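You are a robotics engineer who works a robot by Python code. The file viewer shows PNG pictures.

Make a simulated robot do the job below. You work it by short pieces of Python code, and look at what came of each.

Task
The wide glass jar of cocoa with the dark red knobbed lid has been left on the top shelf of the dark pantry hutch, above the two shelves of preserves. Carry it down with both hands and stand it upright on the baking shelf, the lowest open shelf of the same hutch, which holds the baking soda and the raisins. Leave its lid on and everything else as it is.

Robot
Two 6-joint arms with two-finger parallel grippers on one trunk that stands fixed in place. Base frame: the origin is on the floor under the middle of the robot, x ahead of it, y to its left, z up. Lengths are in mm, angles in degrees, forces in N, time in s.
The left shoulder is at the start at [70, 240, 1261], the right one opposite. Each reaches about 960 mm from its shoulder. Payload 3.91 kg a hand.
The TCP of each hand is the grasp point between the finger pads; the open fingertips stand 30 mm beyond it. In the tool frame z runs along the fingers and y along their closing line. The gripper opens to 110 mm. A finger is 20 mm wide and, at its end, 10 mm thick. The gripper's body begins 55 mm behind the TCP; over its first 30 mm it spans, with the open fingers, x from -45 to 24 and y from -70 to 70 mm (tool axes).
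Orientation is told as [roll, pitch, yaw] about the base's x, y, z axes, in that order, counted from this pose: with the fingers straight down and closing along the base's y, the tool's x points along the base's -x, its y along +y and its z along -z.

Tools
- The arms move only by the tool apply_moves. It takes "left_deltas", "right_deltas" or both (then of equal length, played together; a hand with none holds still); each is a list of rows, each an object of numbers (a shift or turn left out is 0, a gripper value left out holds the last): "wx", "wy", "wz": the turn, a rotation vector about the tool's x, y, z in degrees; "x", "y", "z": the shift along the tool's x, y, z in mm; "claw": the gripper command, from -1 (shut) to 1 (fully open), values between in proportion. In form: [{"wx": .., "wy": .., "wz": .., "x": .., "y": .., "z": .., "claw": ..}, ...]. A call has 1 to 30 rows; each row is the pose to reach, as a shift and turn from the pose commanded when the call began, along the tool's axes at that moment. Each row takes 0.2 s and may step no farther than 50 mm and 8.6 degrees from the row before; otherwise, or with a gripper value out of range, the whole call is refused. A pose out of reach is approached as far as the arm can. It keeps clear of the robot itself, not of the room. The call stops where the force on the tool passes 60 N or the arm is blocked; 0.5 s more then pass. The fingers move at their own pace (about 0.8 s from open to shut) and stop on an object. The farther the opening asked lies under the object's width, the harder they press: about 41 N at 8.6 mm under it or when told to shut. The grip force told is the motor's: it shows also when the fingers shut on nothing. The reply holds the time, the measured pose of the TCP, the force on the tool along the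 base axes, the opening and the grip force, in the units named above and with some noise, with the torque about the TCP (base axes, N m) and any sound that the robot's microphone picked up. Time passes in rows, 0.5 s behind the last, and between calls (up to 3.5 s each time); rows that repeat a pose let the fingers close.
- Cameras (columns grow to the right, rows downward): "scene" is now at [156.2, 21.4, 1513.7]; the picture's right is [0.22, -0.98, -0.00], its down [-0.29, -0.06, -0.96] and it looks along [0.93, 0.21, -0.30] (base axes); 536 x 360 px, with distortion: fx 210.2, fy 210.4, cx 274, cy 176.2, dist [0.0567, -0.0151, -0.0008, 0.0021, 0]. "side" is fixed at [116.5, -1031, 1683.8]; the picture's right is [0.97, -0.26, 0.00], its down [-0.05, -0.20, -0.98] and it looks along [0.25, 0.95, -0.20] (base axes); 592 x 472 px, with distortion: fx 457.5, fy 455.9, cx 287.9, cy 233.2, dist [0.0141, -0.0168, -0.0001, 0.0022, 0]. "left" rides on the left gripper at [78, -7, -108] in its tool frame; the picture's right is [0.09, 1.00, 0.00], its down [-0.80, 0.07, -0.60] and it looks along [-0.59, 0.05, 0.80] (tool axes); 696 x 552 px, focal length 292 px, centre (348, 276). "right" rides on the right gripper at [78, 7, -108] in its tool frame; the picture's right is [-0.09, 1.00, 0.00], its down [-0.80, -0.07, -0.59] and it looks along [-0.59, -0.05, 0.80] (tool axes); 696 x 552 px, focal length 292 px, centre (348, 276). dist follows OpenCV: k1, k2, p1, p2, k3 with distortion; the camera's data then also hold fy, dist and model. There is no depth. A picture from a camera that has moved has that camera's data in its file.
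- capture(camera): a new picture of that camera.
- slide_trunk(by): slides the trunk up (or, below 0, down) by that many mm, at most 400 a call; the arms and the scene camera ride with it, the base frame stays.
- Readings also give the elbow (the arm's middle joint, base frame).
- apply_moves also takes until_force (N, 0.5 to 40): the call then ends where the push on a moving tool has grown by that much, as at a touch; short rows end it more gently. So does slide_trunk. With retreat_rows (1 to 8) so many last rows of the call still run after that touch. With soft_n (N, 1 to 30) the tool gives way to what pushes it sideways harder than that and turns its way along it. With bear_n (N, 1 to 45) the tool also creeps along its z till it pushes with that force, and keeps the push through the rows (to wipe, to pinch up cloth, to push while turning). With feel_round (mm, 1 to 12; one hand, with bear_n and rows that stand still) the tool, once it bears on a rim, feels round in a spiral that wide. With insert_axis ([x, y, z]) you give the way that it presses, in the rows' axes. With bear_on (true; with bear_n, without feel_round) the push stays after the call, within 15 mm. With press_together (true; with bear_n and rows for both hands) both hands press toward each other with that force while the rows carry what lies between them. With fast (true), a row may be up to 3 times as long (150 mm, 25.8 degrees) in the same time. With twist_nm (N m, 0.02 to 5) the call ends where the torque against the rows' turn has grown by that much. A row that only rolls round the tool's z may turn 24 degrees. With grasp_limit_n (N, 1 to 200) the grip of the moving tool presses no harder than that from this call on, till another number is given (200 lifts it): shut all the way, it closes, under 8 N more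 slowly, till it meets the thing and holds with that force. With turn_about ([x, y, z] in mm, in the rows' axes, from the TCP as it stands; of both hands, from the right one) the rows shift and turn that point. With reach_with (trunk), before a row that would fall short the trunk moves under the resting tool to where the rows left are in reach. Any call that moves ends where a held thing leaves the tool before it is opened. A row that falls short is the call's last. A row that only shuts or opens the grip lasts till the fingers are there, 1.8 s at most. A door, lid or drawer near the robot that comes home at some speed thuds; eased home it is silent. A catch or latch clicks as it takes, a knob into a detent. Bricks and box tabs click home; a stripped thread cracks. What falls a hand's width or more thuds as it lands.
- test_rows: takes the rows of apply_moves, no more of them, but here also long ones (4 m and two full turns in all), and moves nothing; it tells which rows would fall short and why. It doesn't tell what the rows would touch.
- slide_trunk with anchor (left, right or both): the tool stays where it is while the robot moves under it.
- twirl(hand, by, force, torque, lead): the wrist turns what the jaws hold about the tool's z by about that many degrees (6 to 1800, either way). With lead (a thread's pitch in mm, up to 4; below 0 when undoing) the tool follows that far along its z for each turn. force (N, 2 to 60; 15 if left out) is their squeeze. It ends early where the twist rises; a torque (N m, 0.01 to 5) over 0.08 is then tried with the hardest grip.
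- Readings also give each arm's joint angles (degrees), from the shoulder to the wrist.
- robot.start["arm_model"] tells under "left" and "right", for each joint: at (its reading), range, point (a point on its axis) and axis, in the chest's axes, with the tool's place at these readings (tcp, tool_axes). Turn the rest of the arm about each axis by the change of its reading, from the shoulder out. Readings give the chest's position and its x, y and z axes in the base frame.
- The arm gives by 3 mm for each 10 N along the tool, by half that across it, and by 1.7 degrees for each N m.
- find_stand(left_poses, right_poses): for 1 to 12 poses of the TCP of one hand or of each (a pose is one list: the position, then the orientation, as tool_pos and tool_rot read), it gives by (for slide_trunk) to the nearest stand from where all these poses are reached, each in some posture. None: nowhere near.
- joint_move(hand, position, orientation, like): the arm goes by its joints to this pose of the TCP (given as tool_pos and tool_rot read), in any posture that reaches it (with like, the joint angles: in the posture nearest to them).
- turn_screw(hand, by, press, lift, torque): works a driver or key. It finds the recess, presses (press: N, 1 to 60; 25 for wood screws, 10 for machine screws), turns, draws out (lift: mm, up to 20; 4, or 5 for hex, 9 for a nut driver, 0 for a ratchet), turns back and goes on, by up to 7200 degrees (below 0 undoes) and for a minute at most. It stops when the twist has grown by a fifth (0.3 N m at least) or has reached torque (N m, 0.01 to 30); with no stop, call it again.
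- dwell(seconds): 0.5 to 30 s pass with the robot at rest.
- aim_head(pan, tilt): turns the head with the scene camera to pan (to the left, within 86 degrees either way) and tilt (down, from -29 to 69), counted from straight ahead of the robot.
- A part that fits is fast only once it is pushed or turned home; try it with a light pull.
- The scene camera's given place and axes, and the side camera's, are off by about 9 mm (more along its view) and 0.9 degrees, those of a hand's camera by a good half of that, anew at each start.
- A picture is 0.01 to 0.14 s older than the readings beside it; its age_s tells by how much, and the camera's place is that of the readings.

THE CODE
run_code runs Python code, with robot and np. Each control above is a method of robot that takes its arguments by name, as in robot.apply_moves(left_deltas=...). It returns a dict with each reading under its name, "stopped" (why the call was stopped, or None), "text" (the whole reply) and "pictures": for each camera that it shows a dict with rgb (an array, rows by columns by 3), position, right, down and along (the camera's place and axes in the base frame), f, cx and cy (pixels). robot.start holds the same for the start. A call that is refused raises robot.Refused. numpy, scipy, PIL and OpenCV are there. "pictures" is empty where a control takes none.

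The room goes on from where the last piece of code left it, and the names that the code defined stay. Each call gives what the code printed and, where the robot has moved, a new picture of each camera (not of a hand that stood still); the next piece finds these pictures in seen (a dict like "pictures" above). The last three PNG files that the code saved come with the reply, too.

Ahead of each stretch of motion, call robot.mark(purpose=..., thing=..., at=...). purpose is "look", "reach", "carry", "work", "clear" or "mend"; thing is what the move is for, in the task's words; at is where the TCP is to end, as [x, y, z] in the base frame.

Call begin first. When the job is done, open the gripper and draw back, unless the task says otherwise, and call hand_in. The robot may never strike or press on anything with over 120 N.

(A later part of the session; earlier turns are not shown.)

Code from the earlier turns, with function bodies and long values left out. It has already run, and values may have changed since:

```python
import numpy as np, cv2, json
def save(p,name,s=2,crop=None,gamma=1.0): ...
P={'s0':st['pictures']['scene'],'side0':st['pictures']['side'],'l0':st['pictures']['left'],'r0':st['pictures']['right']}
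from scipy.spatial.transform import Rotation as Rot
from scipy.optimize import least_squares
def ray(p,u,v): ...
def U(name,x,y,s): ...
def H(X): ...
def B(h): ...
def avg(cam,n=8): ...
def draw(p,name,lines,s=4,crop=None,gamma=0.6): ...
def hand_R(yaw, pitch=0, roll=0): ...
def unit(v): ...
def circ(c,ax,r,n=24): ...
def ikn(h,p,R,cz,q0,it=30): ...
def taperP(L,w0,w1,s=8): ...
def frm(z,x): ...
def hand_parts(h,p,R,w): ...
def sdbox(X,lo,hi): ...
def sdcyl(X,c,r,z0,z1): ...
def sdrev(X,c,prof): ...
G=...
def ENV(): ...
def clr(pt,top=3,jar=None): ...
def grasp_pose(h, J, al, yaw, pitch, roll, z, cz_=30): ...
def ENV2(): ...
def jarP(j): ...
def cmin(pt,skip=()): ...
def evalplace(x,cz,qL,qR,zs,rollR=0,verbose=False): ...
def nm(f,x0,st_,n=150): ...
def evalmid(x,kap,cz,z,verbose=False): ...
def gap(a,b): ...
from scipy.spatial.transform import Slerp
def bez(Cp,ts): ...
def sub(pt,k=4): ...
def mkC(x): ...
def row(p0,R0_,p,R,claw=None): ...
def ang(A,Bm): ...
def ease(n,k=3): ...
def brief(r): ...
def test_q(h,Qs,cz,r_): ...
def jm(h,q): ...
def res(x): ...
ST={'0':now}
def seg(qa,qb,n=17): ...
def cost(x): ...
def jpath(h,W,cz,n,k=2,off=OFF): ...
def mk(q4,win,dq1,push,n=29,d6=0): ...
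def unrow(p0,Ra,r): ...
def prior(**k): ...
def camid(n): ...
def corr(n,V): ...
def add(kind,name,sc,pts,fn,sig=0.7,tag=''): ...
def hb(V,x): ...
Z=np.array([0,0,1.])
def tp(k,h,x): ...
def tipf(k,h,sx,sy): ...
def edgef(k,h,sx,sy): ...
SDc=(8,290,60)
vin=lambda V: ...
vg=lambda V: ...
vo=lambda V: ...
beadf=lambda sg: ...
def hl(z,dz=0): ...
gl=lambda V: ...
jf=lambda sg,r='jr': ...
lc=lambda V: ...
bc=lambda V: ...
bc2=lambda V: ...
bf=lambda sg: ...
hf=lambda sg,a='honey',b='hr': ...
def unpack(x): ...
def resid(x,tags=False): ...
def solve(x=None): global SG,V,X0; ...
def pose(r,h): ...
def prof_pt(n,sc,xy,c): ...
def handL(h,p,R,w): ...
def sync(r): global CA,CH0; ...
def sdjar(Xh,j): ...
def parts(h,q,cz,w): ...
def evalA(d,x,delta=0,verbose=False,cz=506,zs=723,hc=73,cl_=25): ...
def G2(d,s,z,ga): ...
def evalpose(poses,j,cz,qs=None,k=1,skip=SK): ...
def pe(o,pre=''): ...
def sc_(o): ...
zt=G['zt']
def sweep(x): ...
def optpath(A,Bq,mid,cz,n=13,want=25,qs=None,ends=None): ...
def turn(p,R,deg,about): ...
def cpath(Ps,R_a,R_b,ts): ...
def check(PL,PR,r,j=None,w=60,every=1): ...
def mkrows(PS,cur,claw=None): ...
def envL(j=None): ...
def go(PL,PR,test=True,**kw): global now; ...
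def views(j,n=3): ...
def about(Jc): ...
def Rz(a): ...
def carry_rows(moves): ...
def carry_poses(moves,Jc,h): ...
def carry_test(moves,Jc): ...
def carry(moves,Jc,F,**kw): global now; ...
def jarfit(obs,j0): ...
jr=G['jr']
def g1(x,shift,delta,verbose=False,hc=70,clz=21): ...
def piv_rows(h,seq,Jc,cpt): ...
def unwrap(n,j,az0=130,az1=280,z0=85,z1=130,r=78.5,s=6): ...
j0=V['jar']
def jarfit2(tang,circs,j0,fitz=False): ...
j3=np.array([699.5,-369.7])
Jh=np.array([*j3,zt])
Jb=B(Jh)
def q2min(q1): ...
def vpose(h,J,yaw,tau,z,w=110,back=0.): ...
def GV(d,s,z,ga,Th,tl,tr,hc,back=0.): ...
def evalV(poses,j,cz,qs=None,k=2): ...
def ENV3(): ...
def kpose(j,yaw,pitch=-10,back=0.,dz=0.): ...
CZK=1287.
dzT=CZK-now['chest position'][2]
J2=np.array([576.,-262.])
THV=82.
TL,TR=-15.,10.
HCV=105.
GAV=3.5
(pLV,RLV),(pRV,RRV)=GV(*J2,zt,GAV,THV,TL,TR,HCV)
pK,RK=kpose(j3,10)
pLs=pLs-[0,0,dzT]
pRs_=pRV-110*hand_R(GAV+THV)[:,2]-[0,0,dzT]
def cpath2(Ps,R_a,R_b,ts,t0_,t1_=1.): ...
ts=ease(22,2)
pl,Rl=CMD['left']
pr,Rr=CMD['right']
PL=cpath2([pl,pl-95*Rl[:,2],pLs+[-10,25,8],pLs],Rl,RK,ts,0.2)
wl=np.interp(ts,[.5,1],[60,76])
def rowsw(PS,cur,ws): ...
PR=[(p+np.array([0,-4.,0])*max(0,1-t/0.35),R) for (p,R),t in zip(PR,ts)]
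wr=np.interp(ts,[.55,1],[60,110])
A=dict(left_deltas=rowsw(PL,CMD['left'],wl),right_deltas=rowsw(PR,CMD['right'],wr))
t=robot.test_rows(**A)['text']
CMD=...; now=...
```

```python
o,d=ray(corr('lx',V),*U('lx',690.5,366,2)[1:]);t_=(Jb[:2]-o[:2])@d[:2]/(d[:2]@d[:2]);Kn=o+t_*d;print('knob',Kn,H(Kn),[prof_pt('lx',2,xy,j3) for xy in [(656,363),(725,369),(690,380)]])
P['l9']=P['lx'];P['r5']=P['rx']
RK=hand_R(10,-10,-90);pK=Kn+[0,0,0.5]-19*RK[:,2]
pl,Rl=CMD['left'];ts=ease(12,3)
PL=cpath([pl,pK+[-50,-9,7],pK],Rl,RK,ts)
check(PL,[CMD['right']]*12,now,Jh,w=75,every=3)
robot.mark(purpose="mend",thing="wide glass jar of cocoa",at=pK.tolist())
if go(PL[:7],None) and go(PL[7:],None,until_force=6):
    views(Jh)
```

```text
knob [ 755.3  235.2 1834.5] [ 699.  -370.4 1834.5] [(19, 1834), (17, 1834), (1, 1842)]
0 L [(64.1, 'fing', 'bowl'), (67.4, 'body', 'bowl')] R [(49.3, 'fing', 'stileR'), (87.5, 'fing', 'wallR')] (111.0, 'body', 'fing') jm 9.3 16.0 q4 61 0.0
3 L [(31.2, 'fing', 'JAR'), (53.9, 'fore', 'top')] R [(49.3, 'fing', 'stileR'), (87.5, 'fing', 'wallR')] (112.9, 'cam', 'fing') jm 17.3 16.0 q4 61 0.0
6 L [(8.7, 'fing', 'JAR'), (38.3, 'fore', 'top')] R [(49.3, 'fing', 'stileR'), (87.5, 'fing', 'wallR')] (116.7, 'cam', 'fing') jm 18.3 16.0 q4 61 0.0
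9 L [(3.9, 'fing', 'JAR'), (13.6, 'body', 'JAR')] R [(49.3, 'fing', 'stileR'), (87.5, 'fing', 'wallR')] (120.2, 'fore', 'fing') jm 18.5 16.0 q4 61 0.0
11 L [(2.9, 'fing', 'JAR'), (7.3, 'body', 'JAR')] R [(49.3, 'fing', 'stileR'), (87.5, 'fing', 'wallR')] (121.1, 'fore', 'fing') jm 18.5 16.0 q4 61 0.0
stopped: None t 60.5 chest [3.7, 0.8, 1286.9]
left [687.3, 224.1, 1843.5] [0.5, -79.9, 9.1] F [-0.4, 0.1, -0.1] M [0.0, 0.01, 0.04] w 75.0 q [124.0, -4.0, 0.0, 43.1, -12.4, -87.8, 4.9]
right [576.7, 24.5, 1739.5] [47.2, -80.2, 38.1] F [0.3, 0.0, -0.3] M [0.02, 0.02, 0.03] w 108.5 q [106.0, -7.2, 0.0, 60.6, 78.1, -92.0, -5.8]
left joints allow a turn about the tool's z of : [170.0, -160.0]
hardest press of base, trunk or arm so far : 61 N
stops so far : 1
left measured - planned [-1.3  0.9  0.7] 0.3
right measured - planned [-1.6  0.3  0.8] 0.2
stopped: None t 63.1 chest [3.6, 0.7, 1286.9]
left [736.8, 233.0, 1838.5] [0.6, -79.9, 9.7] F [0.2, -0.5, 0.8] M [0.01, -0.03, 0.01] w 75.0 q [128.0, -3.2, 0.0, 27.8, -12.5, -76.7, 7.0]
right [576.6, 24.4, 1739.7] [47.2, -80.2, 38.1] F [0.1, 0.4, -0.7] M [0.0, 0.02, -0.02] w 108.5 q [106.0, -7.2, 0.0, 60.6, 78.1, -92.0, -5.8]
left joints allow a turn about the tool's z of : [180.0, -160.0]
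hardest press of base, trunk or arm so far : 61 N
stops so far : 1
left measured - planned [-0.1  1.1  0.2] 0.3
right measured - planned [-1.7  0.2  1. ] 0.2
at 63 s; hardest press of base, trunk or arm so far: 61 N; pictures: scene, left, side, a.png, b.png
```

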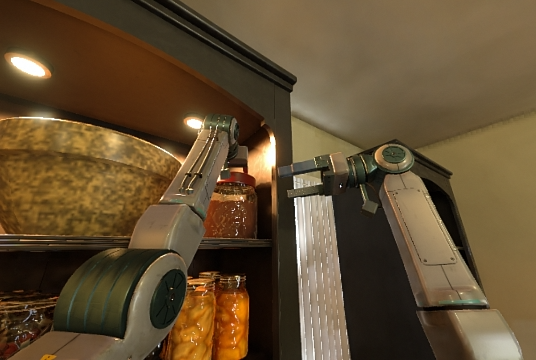

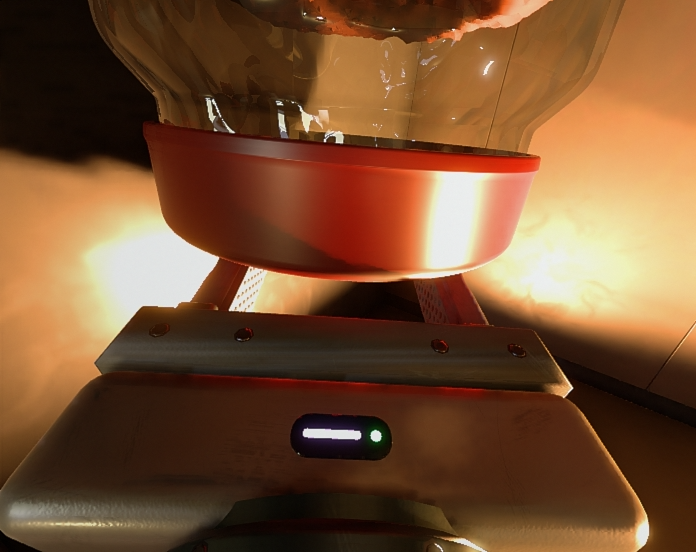

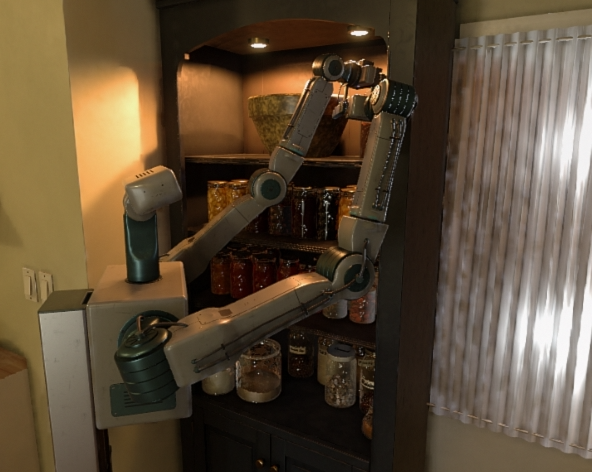

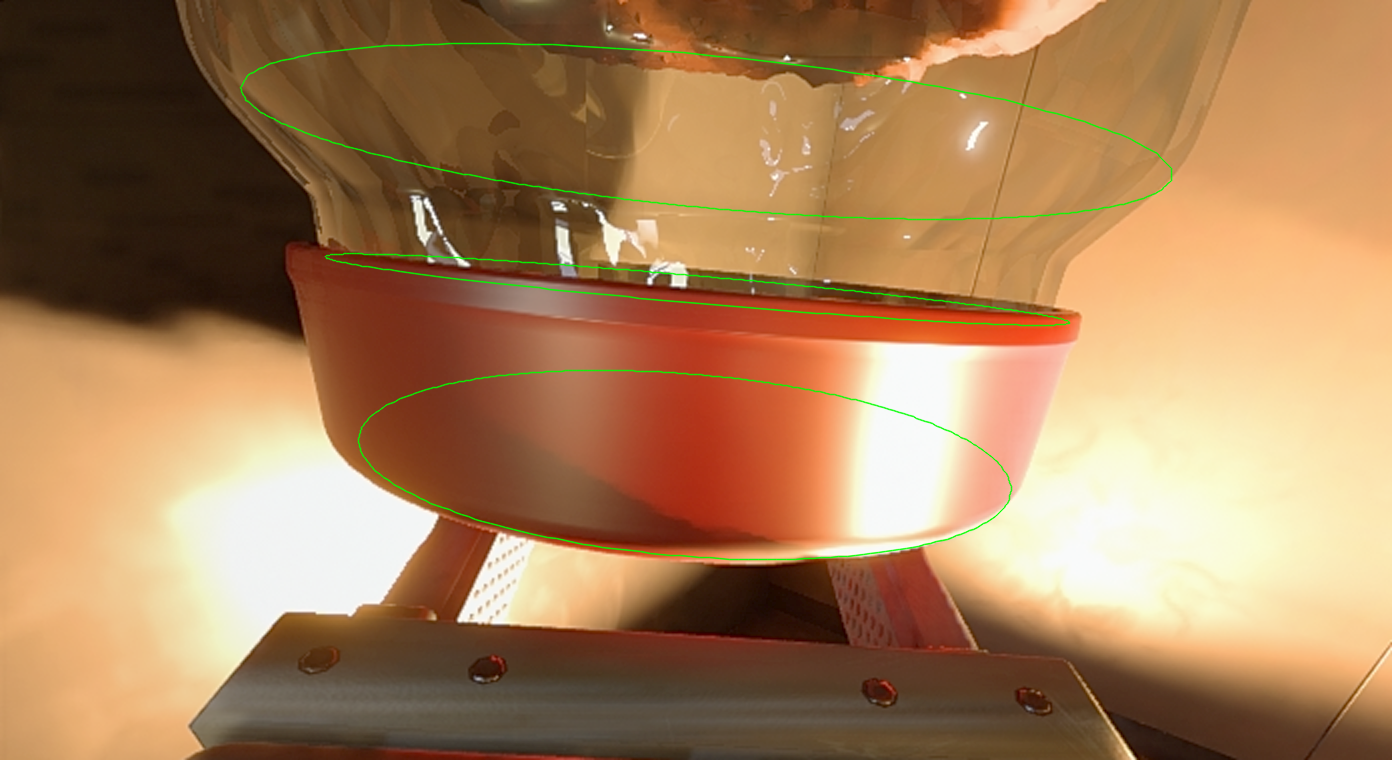

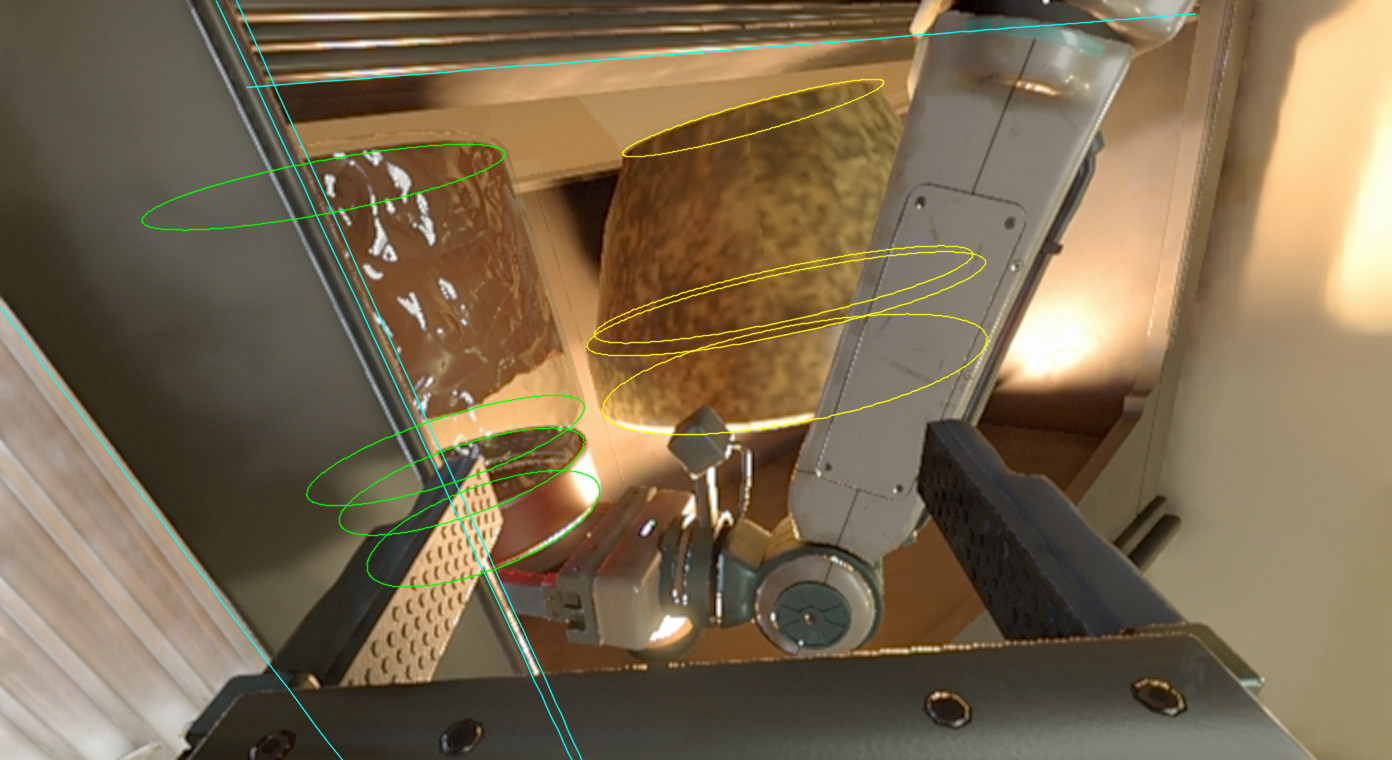

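```python
P['l10']=P['lx'];P['r6']=P['rx']
pK2=pK+[0.4,-2.3,0]
robot.mark(purpose="mend",thing="wide glass jar of cocoa",at=(pK2+B([*J2,0])-B([*j3,0])).tolist())
go([(pK2,RK)]*5,None,clawL=-1,grasp_limit_n=30)
P['l11']=avg('left',3);ST['11']=now
dl=B([*J2,0])-B([*j3,0]);ud=unit(dl)
if 25<now['left_grip_width']<42:
    go([(pK2+ud*s_,RK) for s_ in (2,5,8,11,14,14,14,14)],None)
    views(Jh+H(ud*12))
```

```text
stopped: None t 65.4 chest [3.7, 1.2, 1286.4]
left [737.0, 230.3, 1838.2] [0.0, -80.0, 10.4] F [-2.1, -0.3, 0.6] M [0.0, 0.01, 0.03] w 34.9 q [127.9, -3.4, 0.0, 27.9, -12.7, -76.6, 7.3]
right [576.8, 25.3, 1738.1] [47.1, -80.1, 38.3] F [-0.3, 0.1, -0.4] M [0.0, 0.03, -0.01] w 108.5 q [106.0, -7.2, 0.0, 60.6, 78.1, -92.0, -5.8]
left_mean force : [-0.29, 0.35, -0.16]
right_mean force : [0.08, -0.32, 0.16]
left joints allow a turn about the tool's z of : [180.0, -160.0]
hardest press of base, trunk or arm so far : 61 N
stops so far : 1
left measured - planned [-0.3  0.7 -0.1] 0.4
right measured - planned [-1.5  1.1 -0.6] 0.1
stopped: None t 67.1 chest [7.9, 0.0, 1286.3]
left [725.5, 229.0, 1841.4] [0.0, -80.9, 10.3] F [10.9, 1.7, 15.4] M [0.07, -0.38, -0.02] w 34.9 q [126.0, -3.5, 0.0, 33.9, -12.8, -79.6, 6.5]
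right [579.6, 24.6, 1738.8] [47.6, -80.1, 37.9] F [-0.5, -0.6, 0.6] M [0.0, -0.01, -0.03] w 108.5 q [106.0, -7.3, 0.0, 60.8, 78.0, -92.0, -5.7]
left_mean force : [11.48, 1.33, 14.45]
right_mean force : [-0.01, 0.31, 0.04]
left joints allow a turn about the tool's z of : [170.0, -160.0]
hardest press of base, trunk or arm so far : 61 N
stops so far : 1
left measured - planned [2.2 0.4 3.1] 0.9
right measured - planned [1.3 0.4 0.1] 0.2
at 67 s; hardest press of base, trunk or arm so far: 61 N; pictures: scene, left, side, a.png, b.png
```

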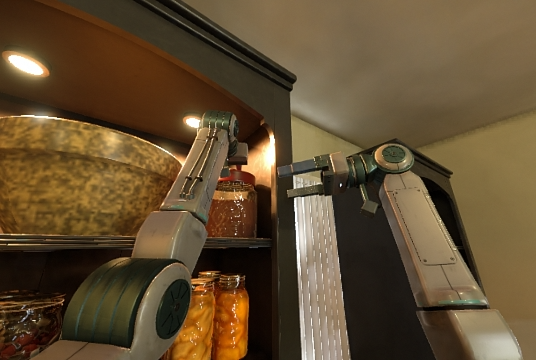

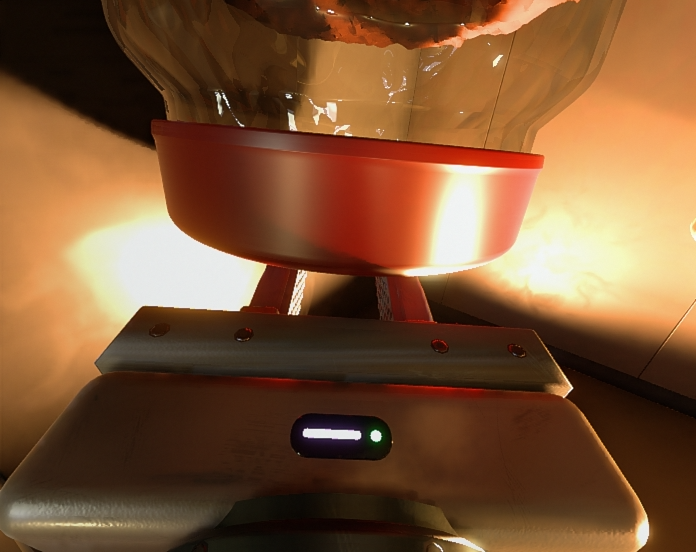

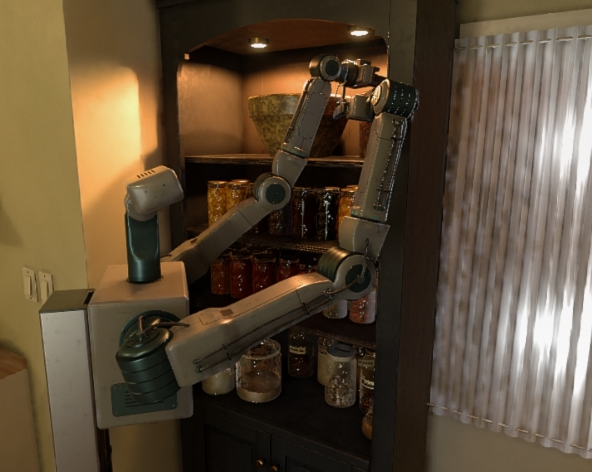

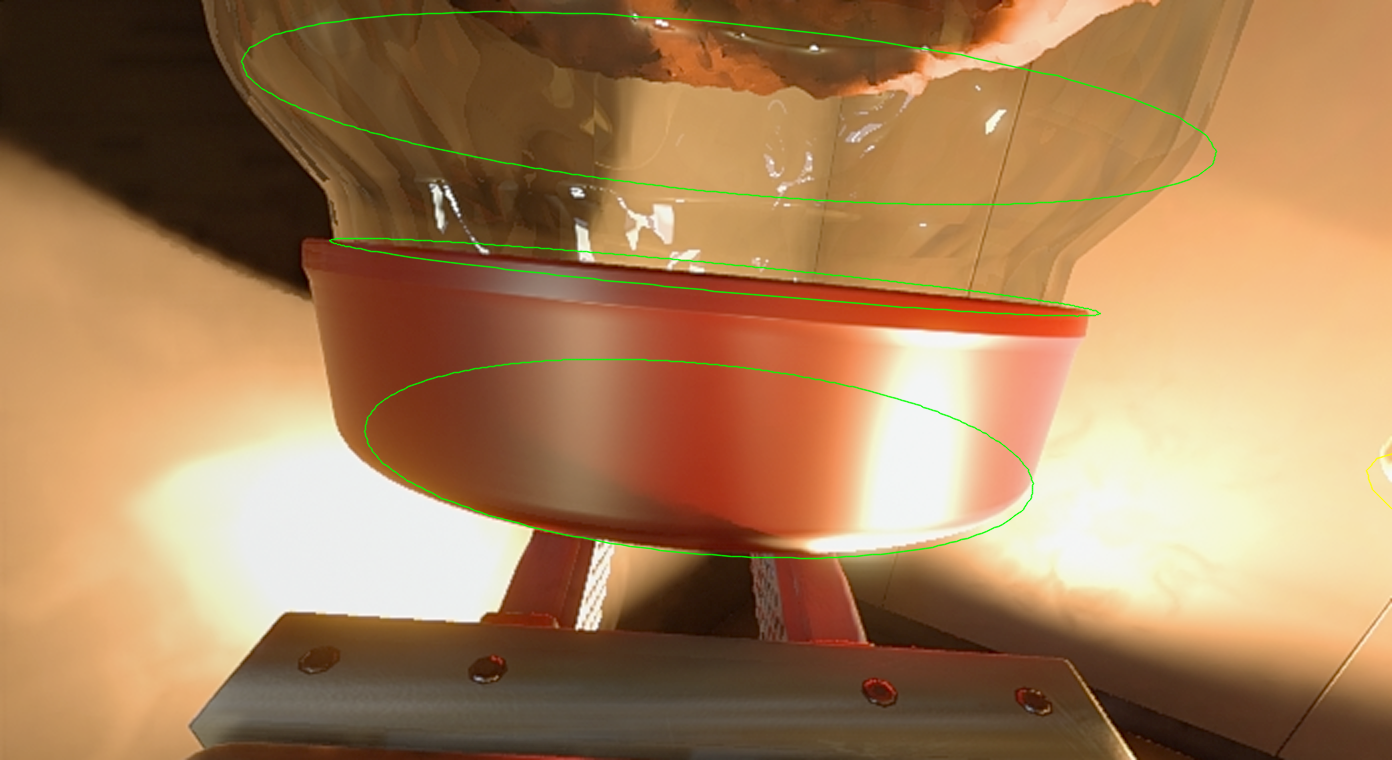

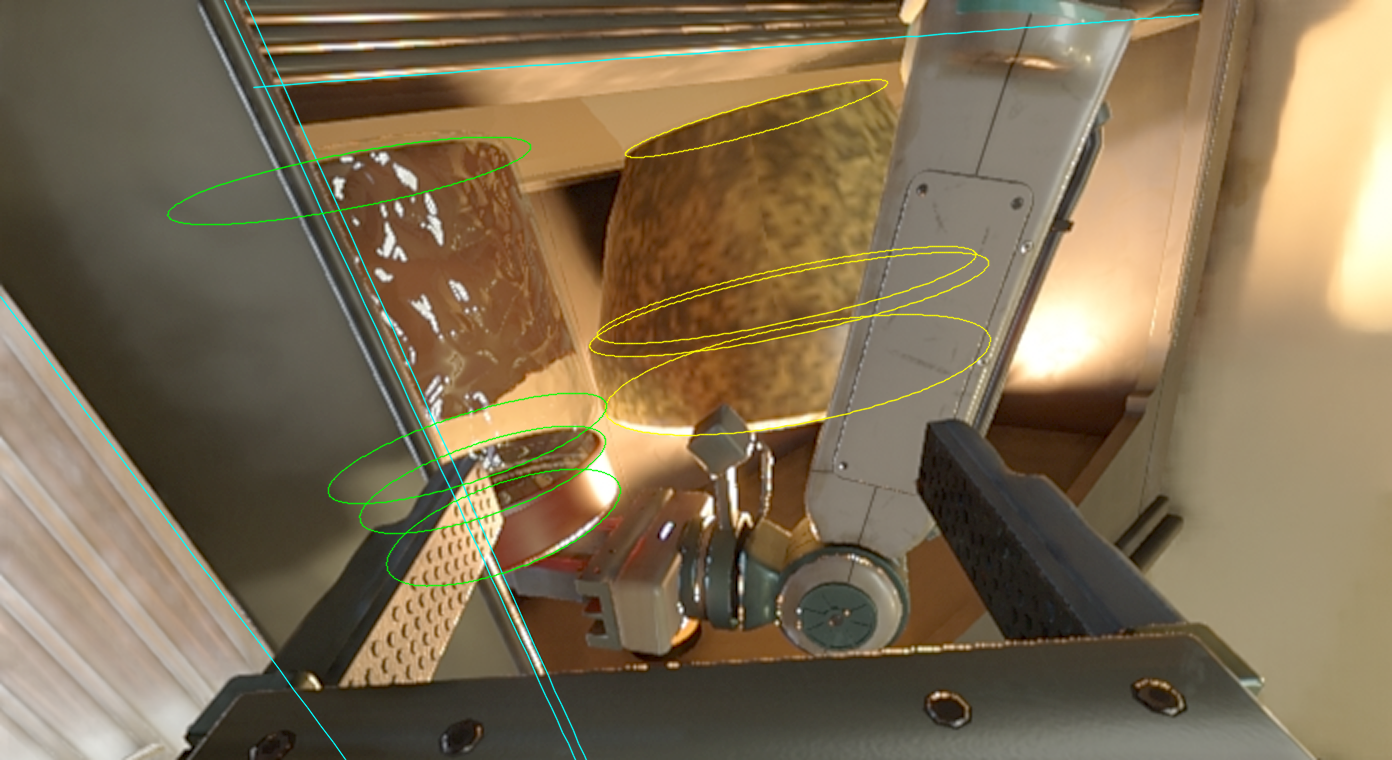

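```python
K0=pK2+19*RK[:,2];RW=76.;sync(ST['11'])
def kp(base,tau,yaw):
    R=hand_R(yaw,-10,-90);return base+tau-19*R[:,2],R
def swing(base,tau0,y0,y1,udir,tl=10.,n=None):
    sg=np.sign(y1-y0);tau=sg*tl*np.cross(Z,udir)
    n=n or int(np.ceil(abs(y1-y0)/5))+1
    out=[kp(base,tau0+(tau-tau0)*t,y0) for t in(.5,1)]
    for t in ease(n,1): out.append(kp(base+udir*RW*np.radians(abs(y1-y0))*t,tau,y0+(y1-y0)*t))
    return out,base+udir*RW*np.radians(abs(y1-y0)),tau
b_=K0.copy();tau=14*ud;y0=10
for y1 in (35,-1,31,0):
    PL,b_,tau=swing(b_,tau,y0,y1,ud);y0=y1;print(y1,H(b_),tau)
    check(PL[-1:],[CMD['right']],now,H(b_)*[1,1,0]+[0,0,zt],w=45)
    print(clr(parts('left',ikn('left',*PL[-1],CZK,np.array(now['left_joint angles']))[0],CZK,36),3))
```

```text
left model off [ 5.1 -2.9 -2.1] [-2.3 -5.   3. ]
right model off [ 4.3 -2.2 -2.6] [-0.9 -4.1  2.3]
35 [ 672.7 -350.5 1835. ] [  0.7 -10.    0. ]
0 L [(-2.1, 'fing', 'JAR'), (10.1, 'body', 'JAR')] R [(60.5, 'fing', 'stileR'), (102.9, 'body', 'stileR')] (54.9, 'cam', 'fing') jm 9.3 16.1 q4 60 0.0
[(15.3, 'body', 'stileR'), (23.0, 'motor', 'corner'), (24.6, 'body', 'corner')]
-1 [ 636.7 -319.1 1835. ] [-0.7 10.  -0. ]
0 L [(-3.5, 'fing', 'JAR'), (7.6, 'body', 'JAR')] R [(60.5, 'fing', 'stileR'), (102.9, 'body', 'stileR')] (146.3, 'body', 'fing') jm 20.3 16.1 q4 60 0.0
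[(13.3, 'fore', 'top'), (20.9, 'body', 'bowl'), (55.5, 'fing', 'bowl')]
31 [ 604.7 -291.2 1835. ] [  0.7 -10.    0. ]
0 L [(-2.4, 'fing', 'JAR'), (9.6, 'body', 'JAR')] R [(60.5, 'fing', 'stileR'), (91.0, 'fing', 'JAR')] (68.5, 'cam', 'fing') jm 10.8 16.1 q4 60 0.0
[(53.4, 'body', 'corner'), (74.3, 'body', 'stileR'), (78.1, 'motor', 'arch')]
0 [ 573.7 -264.2 1835. ] [-0.7 10.  -0. ]
0 L [(-3.5, 'fing', 'JAR'), (7.6, 'body', 'JAR')] R [(60.5, 'fing', 'stileR'), (85.4, 'fing', 'JAR')] (142.8, 'body', 'fing') jm 6.7 16.1 q4 60 0.0
[(29.2, 'body', 'bowl'), (33.8, 'fore', 'top'), (53.3, 'fing', 'bowl')]
at 67 s; hardest press of base, trunk or arm so far: 61 N; pictures: none, as the robot has not moved
```

```python
def kp(base,tau,yaw):
    Q=Rot.from_rotvec(np.cross(Z,tau)*0.8/211).as_matrix();R=Q@hand_R(yaw,-10,-90)
    return base+tau+Z*0.2*max(0,np.linalg.norm(tau)-4)-19*R[:,2],R
PL,b_,tau=swing(K0.copy(),10*ud,10,33,ud);y0=33
robot.mark(purpose="mend",thing="wide glass jar of cocoa",at=(pK2+dl).tolist())
go(PL,None);print(H(b_))
views(H(b_)*[1,1,0]+[0,0,zt])
```

```text
stopped: None t 69.5 chest [6.2, 2.1, 1287.7]
left [711.6, 215.4, 1838.0] [6.2, -80.9, 27.2] F [1.7, 4.2, -1.4] M [-0.41, -0.2, 0.04] w 34.9 q [131.8, -10.0, 0.0, 19.1, -39.4, -80.2, 23.0]
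right [578.1, 28.1, 1738.7] [46.7, -80.0, 38.6] F [-1.1, 0.5, -0.2] M [0.03, 0.03, 0.02] w 108.5 q [106.1, -7.2, 0.0, 60.5, 78.0, -92.0, -5.8]
left joints allow a turn about the tool's z of : [190.0, -150.0]
hardest press of base, trunk or arm so far : 61 N
stops so far : 1
left measured - planned [ 1.3  5.  -1.2] 1.0
right measured - planned [-0.2  3.9  0. ] 0.1
[ 674.7 -352.3 1835. ]
at 69 s; hardest press of base, trunk or arm so far: 61 N; pictures: scene, right, left, side, a.png, b.png
```

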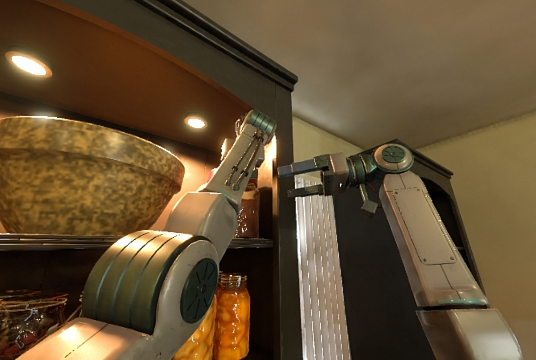

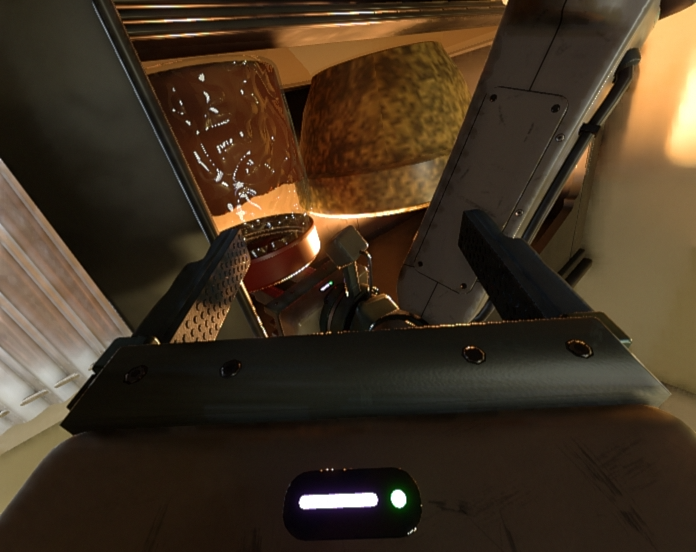

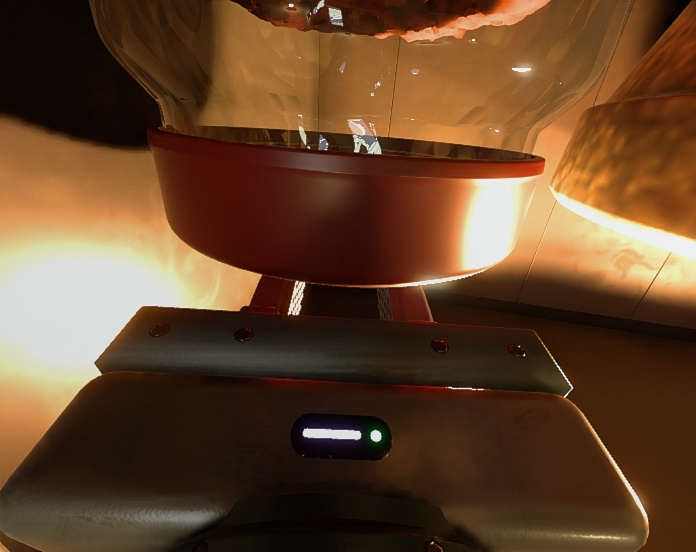

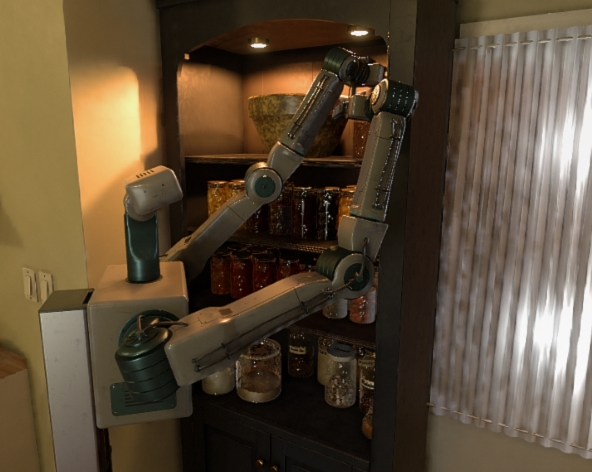

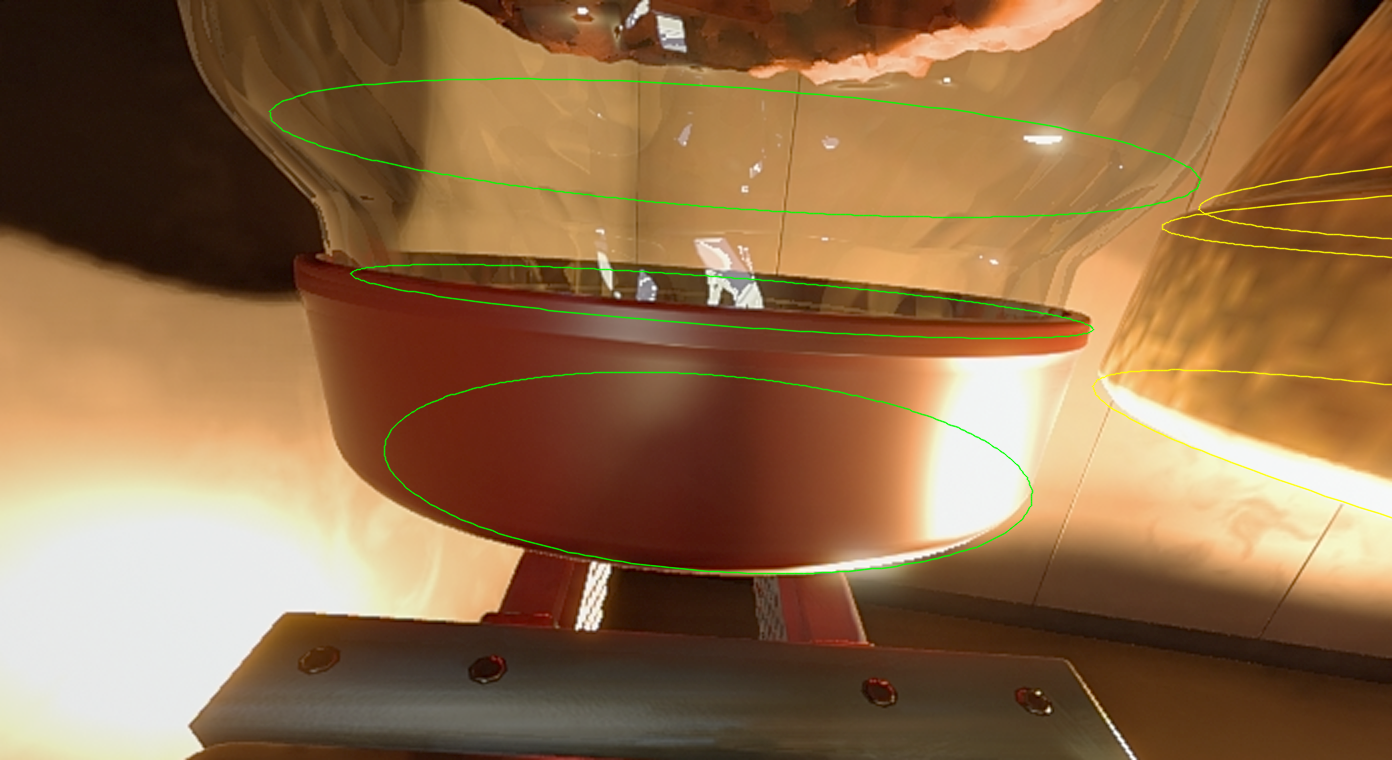

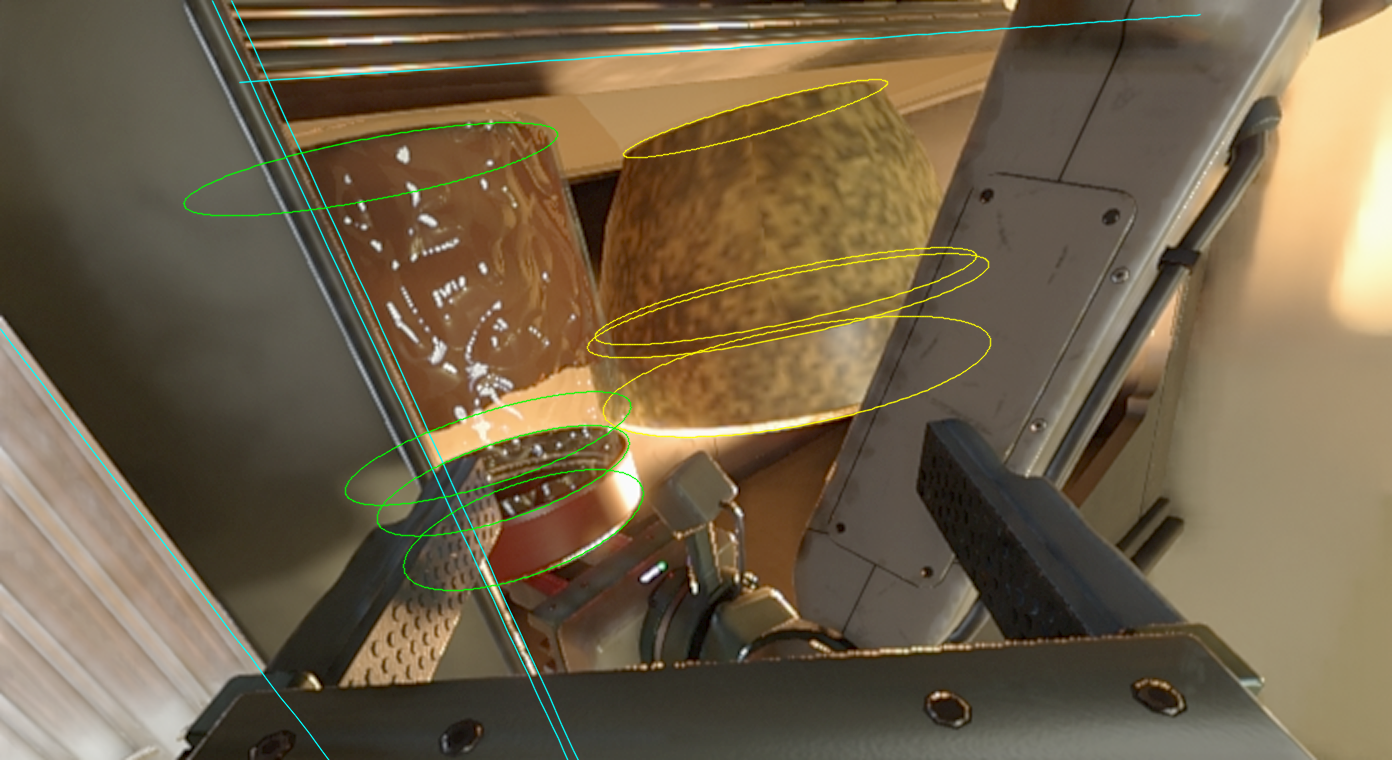

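```python
PL2,b_,tau=swing(b_,tau,33,0,ud);PL3,b_,tau=swing(b_,tau,0,34,ud);y0=34
go(PL2+PL3,None);print(H(b_))
views(H(b_)*[1,1,0]+[0,0,zt])
```

```text
stopped: None t 74.0 chest [3.2, 3.2, 1286.3]
left [620.6, 212.9, 1844.9] [16.9, -82.6, 17.6] F [7.1, 9.2, 20.0] M [0.65, -0.48, -0.02] w 34.9 q [122.5, -12.2, 0.0, 50.1, -43.4, -95.6, 8.2]
right [577.8, 29.1, 1738.3] [46.9, -79.8, 38.5] F [0.5, -0.1, 0.2] M [0.01, 0.01, -0.02] w 108.5 q [106.0, -7.3, 0.0, 60.5, 78.1, -92.1, -5.8]
left joints allow a turn about the tool's z of : [180.0, -160.0]
hardest press of base, trunk or arm so far : 61 N
stops so far : 1
left measured - planned [-1.3  9.2  5.7] 1.9
right measured - planned [-0.5  4.9 -0.4] 0.2
[ 607.7 -293.8 1835. ]
at 74 s; hardest press of base, trunk or arm so far: 61 N; pictures: scene, left, side, a.png, b.png
```

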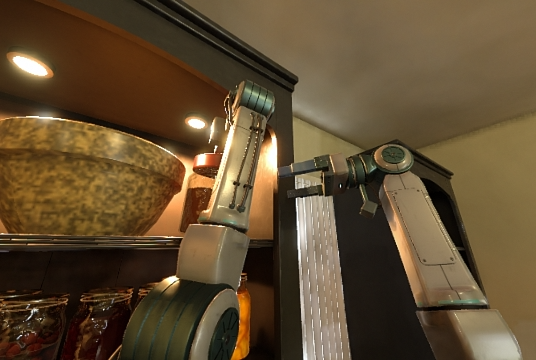

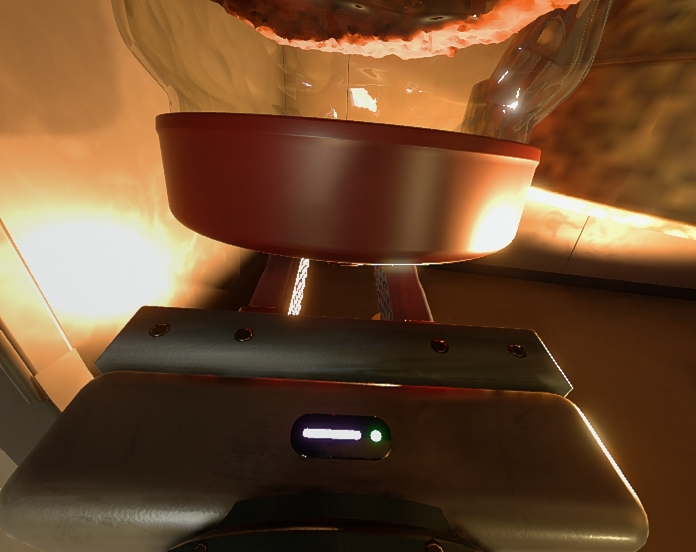

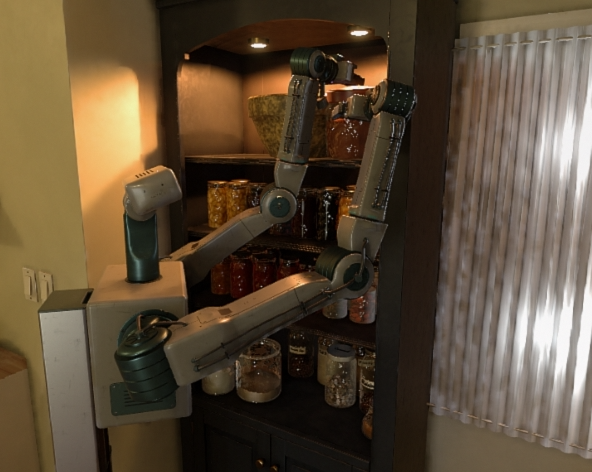

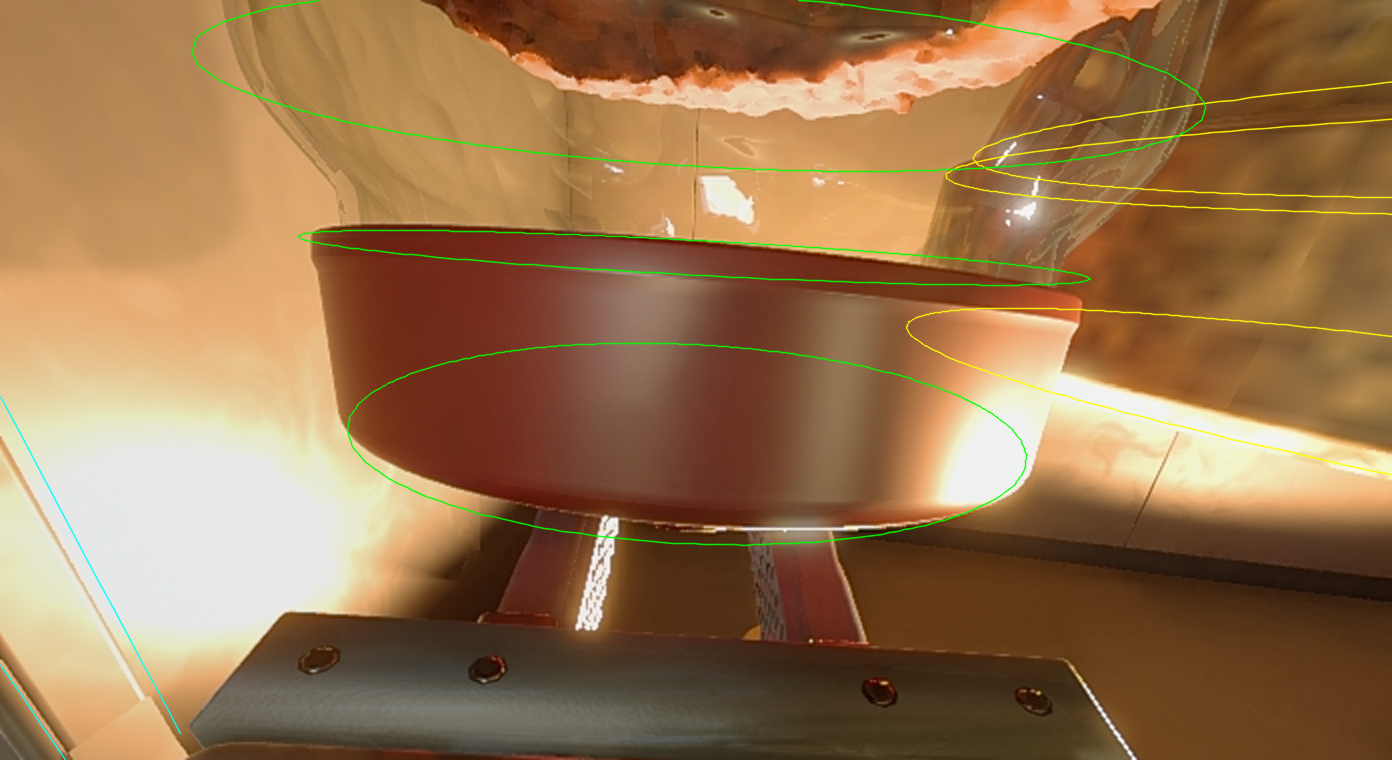

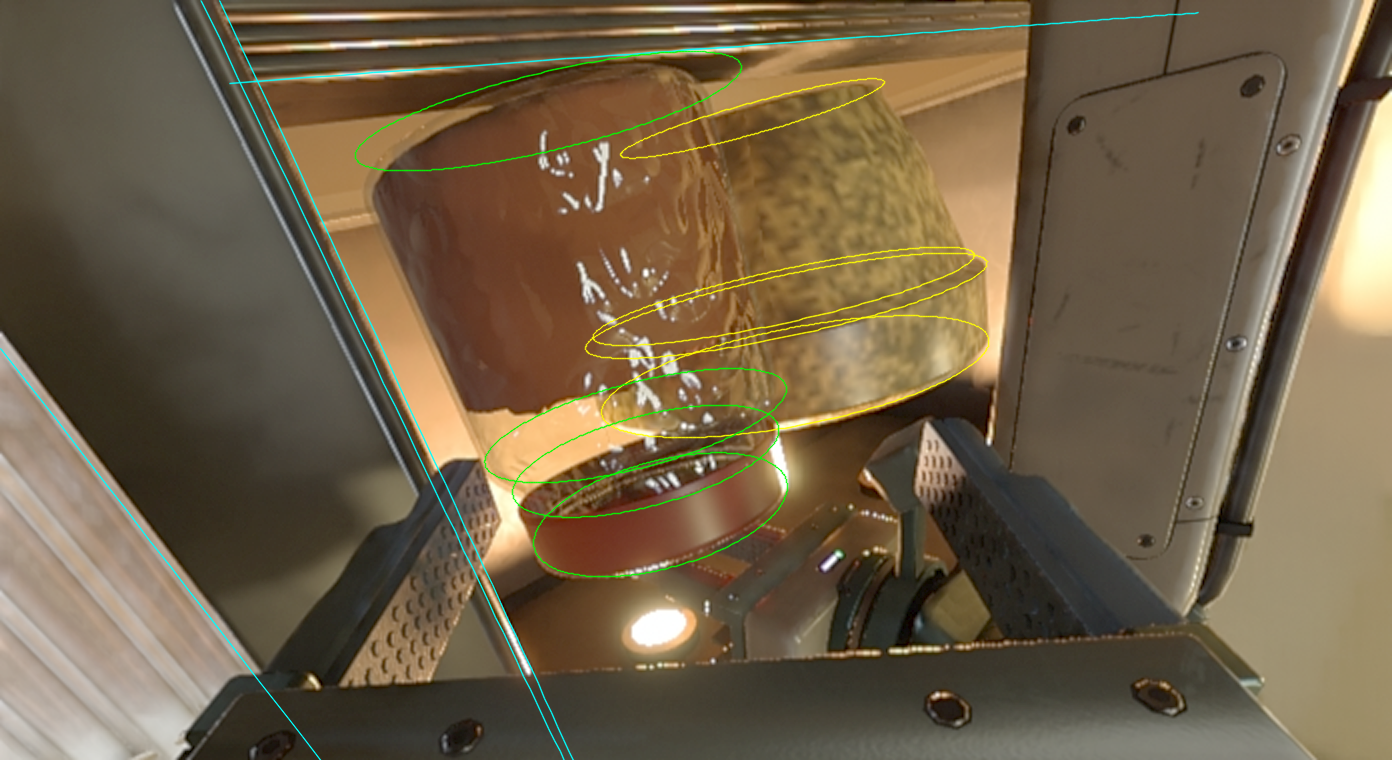

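```python
P['r7']=avg('right');P['s9']=avg('scene');P['side7']=avg('side');P['l12']=avg('left')
def gr(n,sc,xy):
    s_,x0,y0=sc if isinstance(sc,tuple) else (sc,0,0);return ray(corr(n,V),x0+(xy[0]+.5)/s_-.5,y0+(xy[1]+.5)/s_-.5)
def tiltfit(obs,knob,b0):
    rs=[gr(*o) for o in obs]
    def res(x):
        b=np.array([x[0],x[1],zt+5]);k=np.array([x[2],x[3],knob[2]]);ax=unit(k-b)
        return [abs(unit(np.cross(d,ax))@(o-b))-jr for o,d in rs]+list((k-knob)[:2]/2)
    s=least_squares(res,[*b0[:2],*knob[:2]]);return s.x,s.fun
p,R=pose(now,'left');kn=p+19*R[:,2]
x,f=tiltfit([('r7',2,(372,215)),('r7',2,(465,425)),('r7',2,(712,115)),('r7',2,(772,370))],kn,[648,238]);print(kn,x,f,H([x[0],x[1],0]))
def tiltL(x):
    b=np.array([x[0],x[1],0]);t=np.array([x[2]-x[0],x[3]-x[1],211]);ax=unit(t);b[2]=zt+80*np.hypot(*ax[:2])
    return [(circ(b+h*ax,ax,r_,48),(0,255,0)) for r_,h in((jr,6),(jr,132),(77,159),(76,190))]
draw(corr('r7',V),'a.png',tiltL(x),3,(120,0,480,330));draw(corr('s9',V),'b.png',tiltL(x),7,(150,110,290,260));draw(corr('side7',V),'c.png',tiltL(x),8,(290,60,400,180))
```

```text
[ 636.1  223.6 1842.6] [653.8 247.6 635.8 223.6] [-0.   0.  -0.1  0.1 -0.2 -0. ] [ 636.3 -289.6    0. ]
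at 74 s; hardest press of base, trunk or arm so far: 61 N; pictures: a.png, b.png, c.png
```

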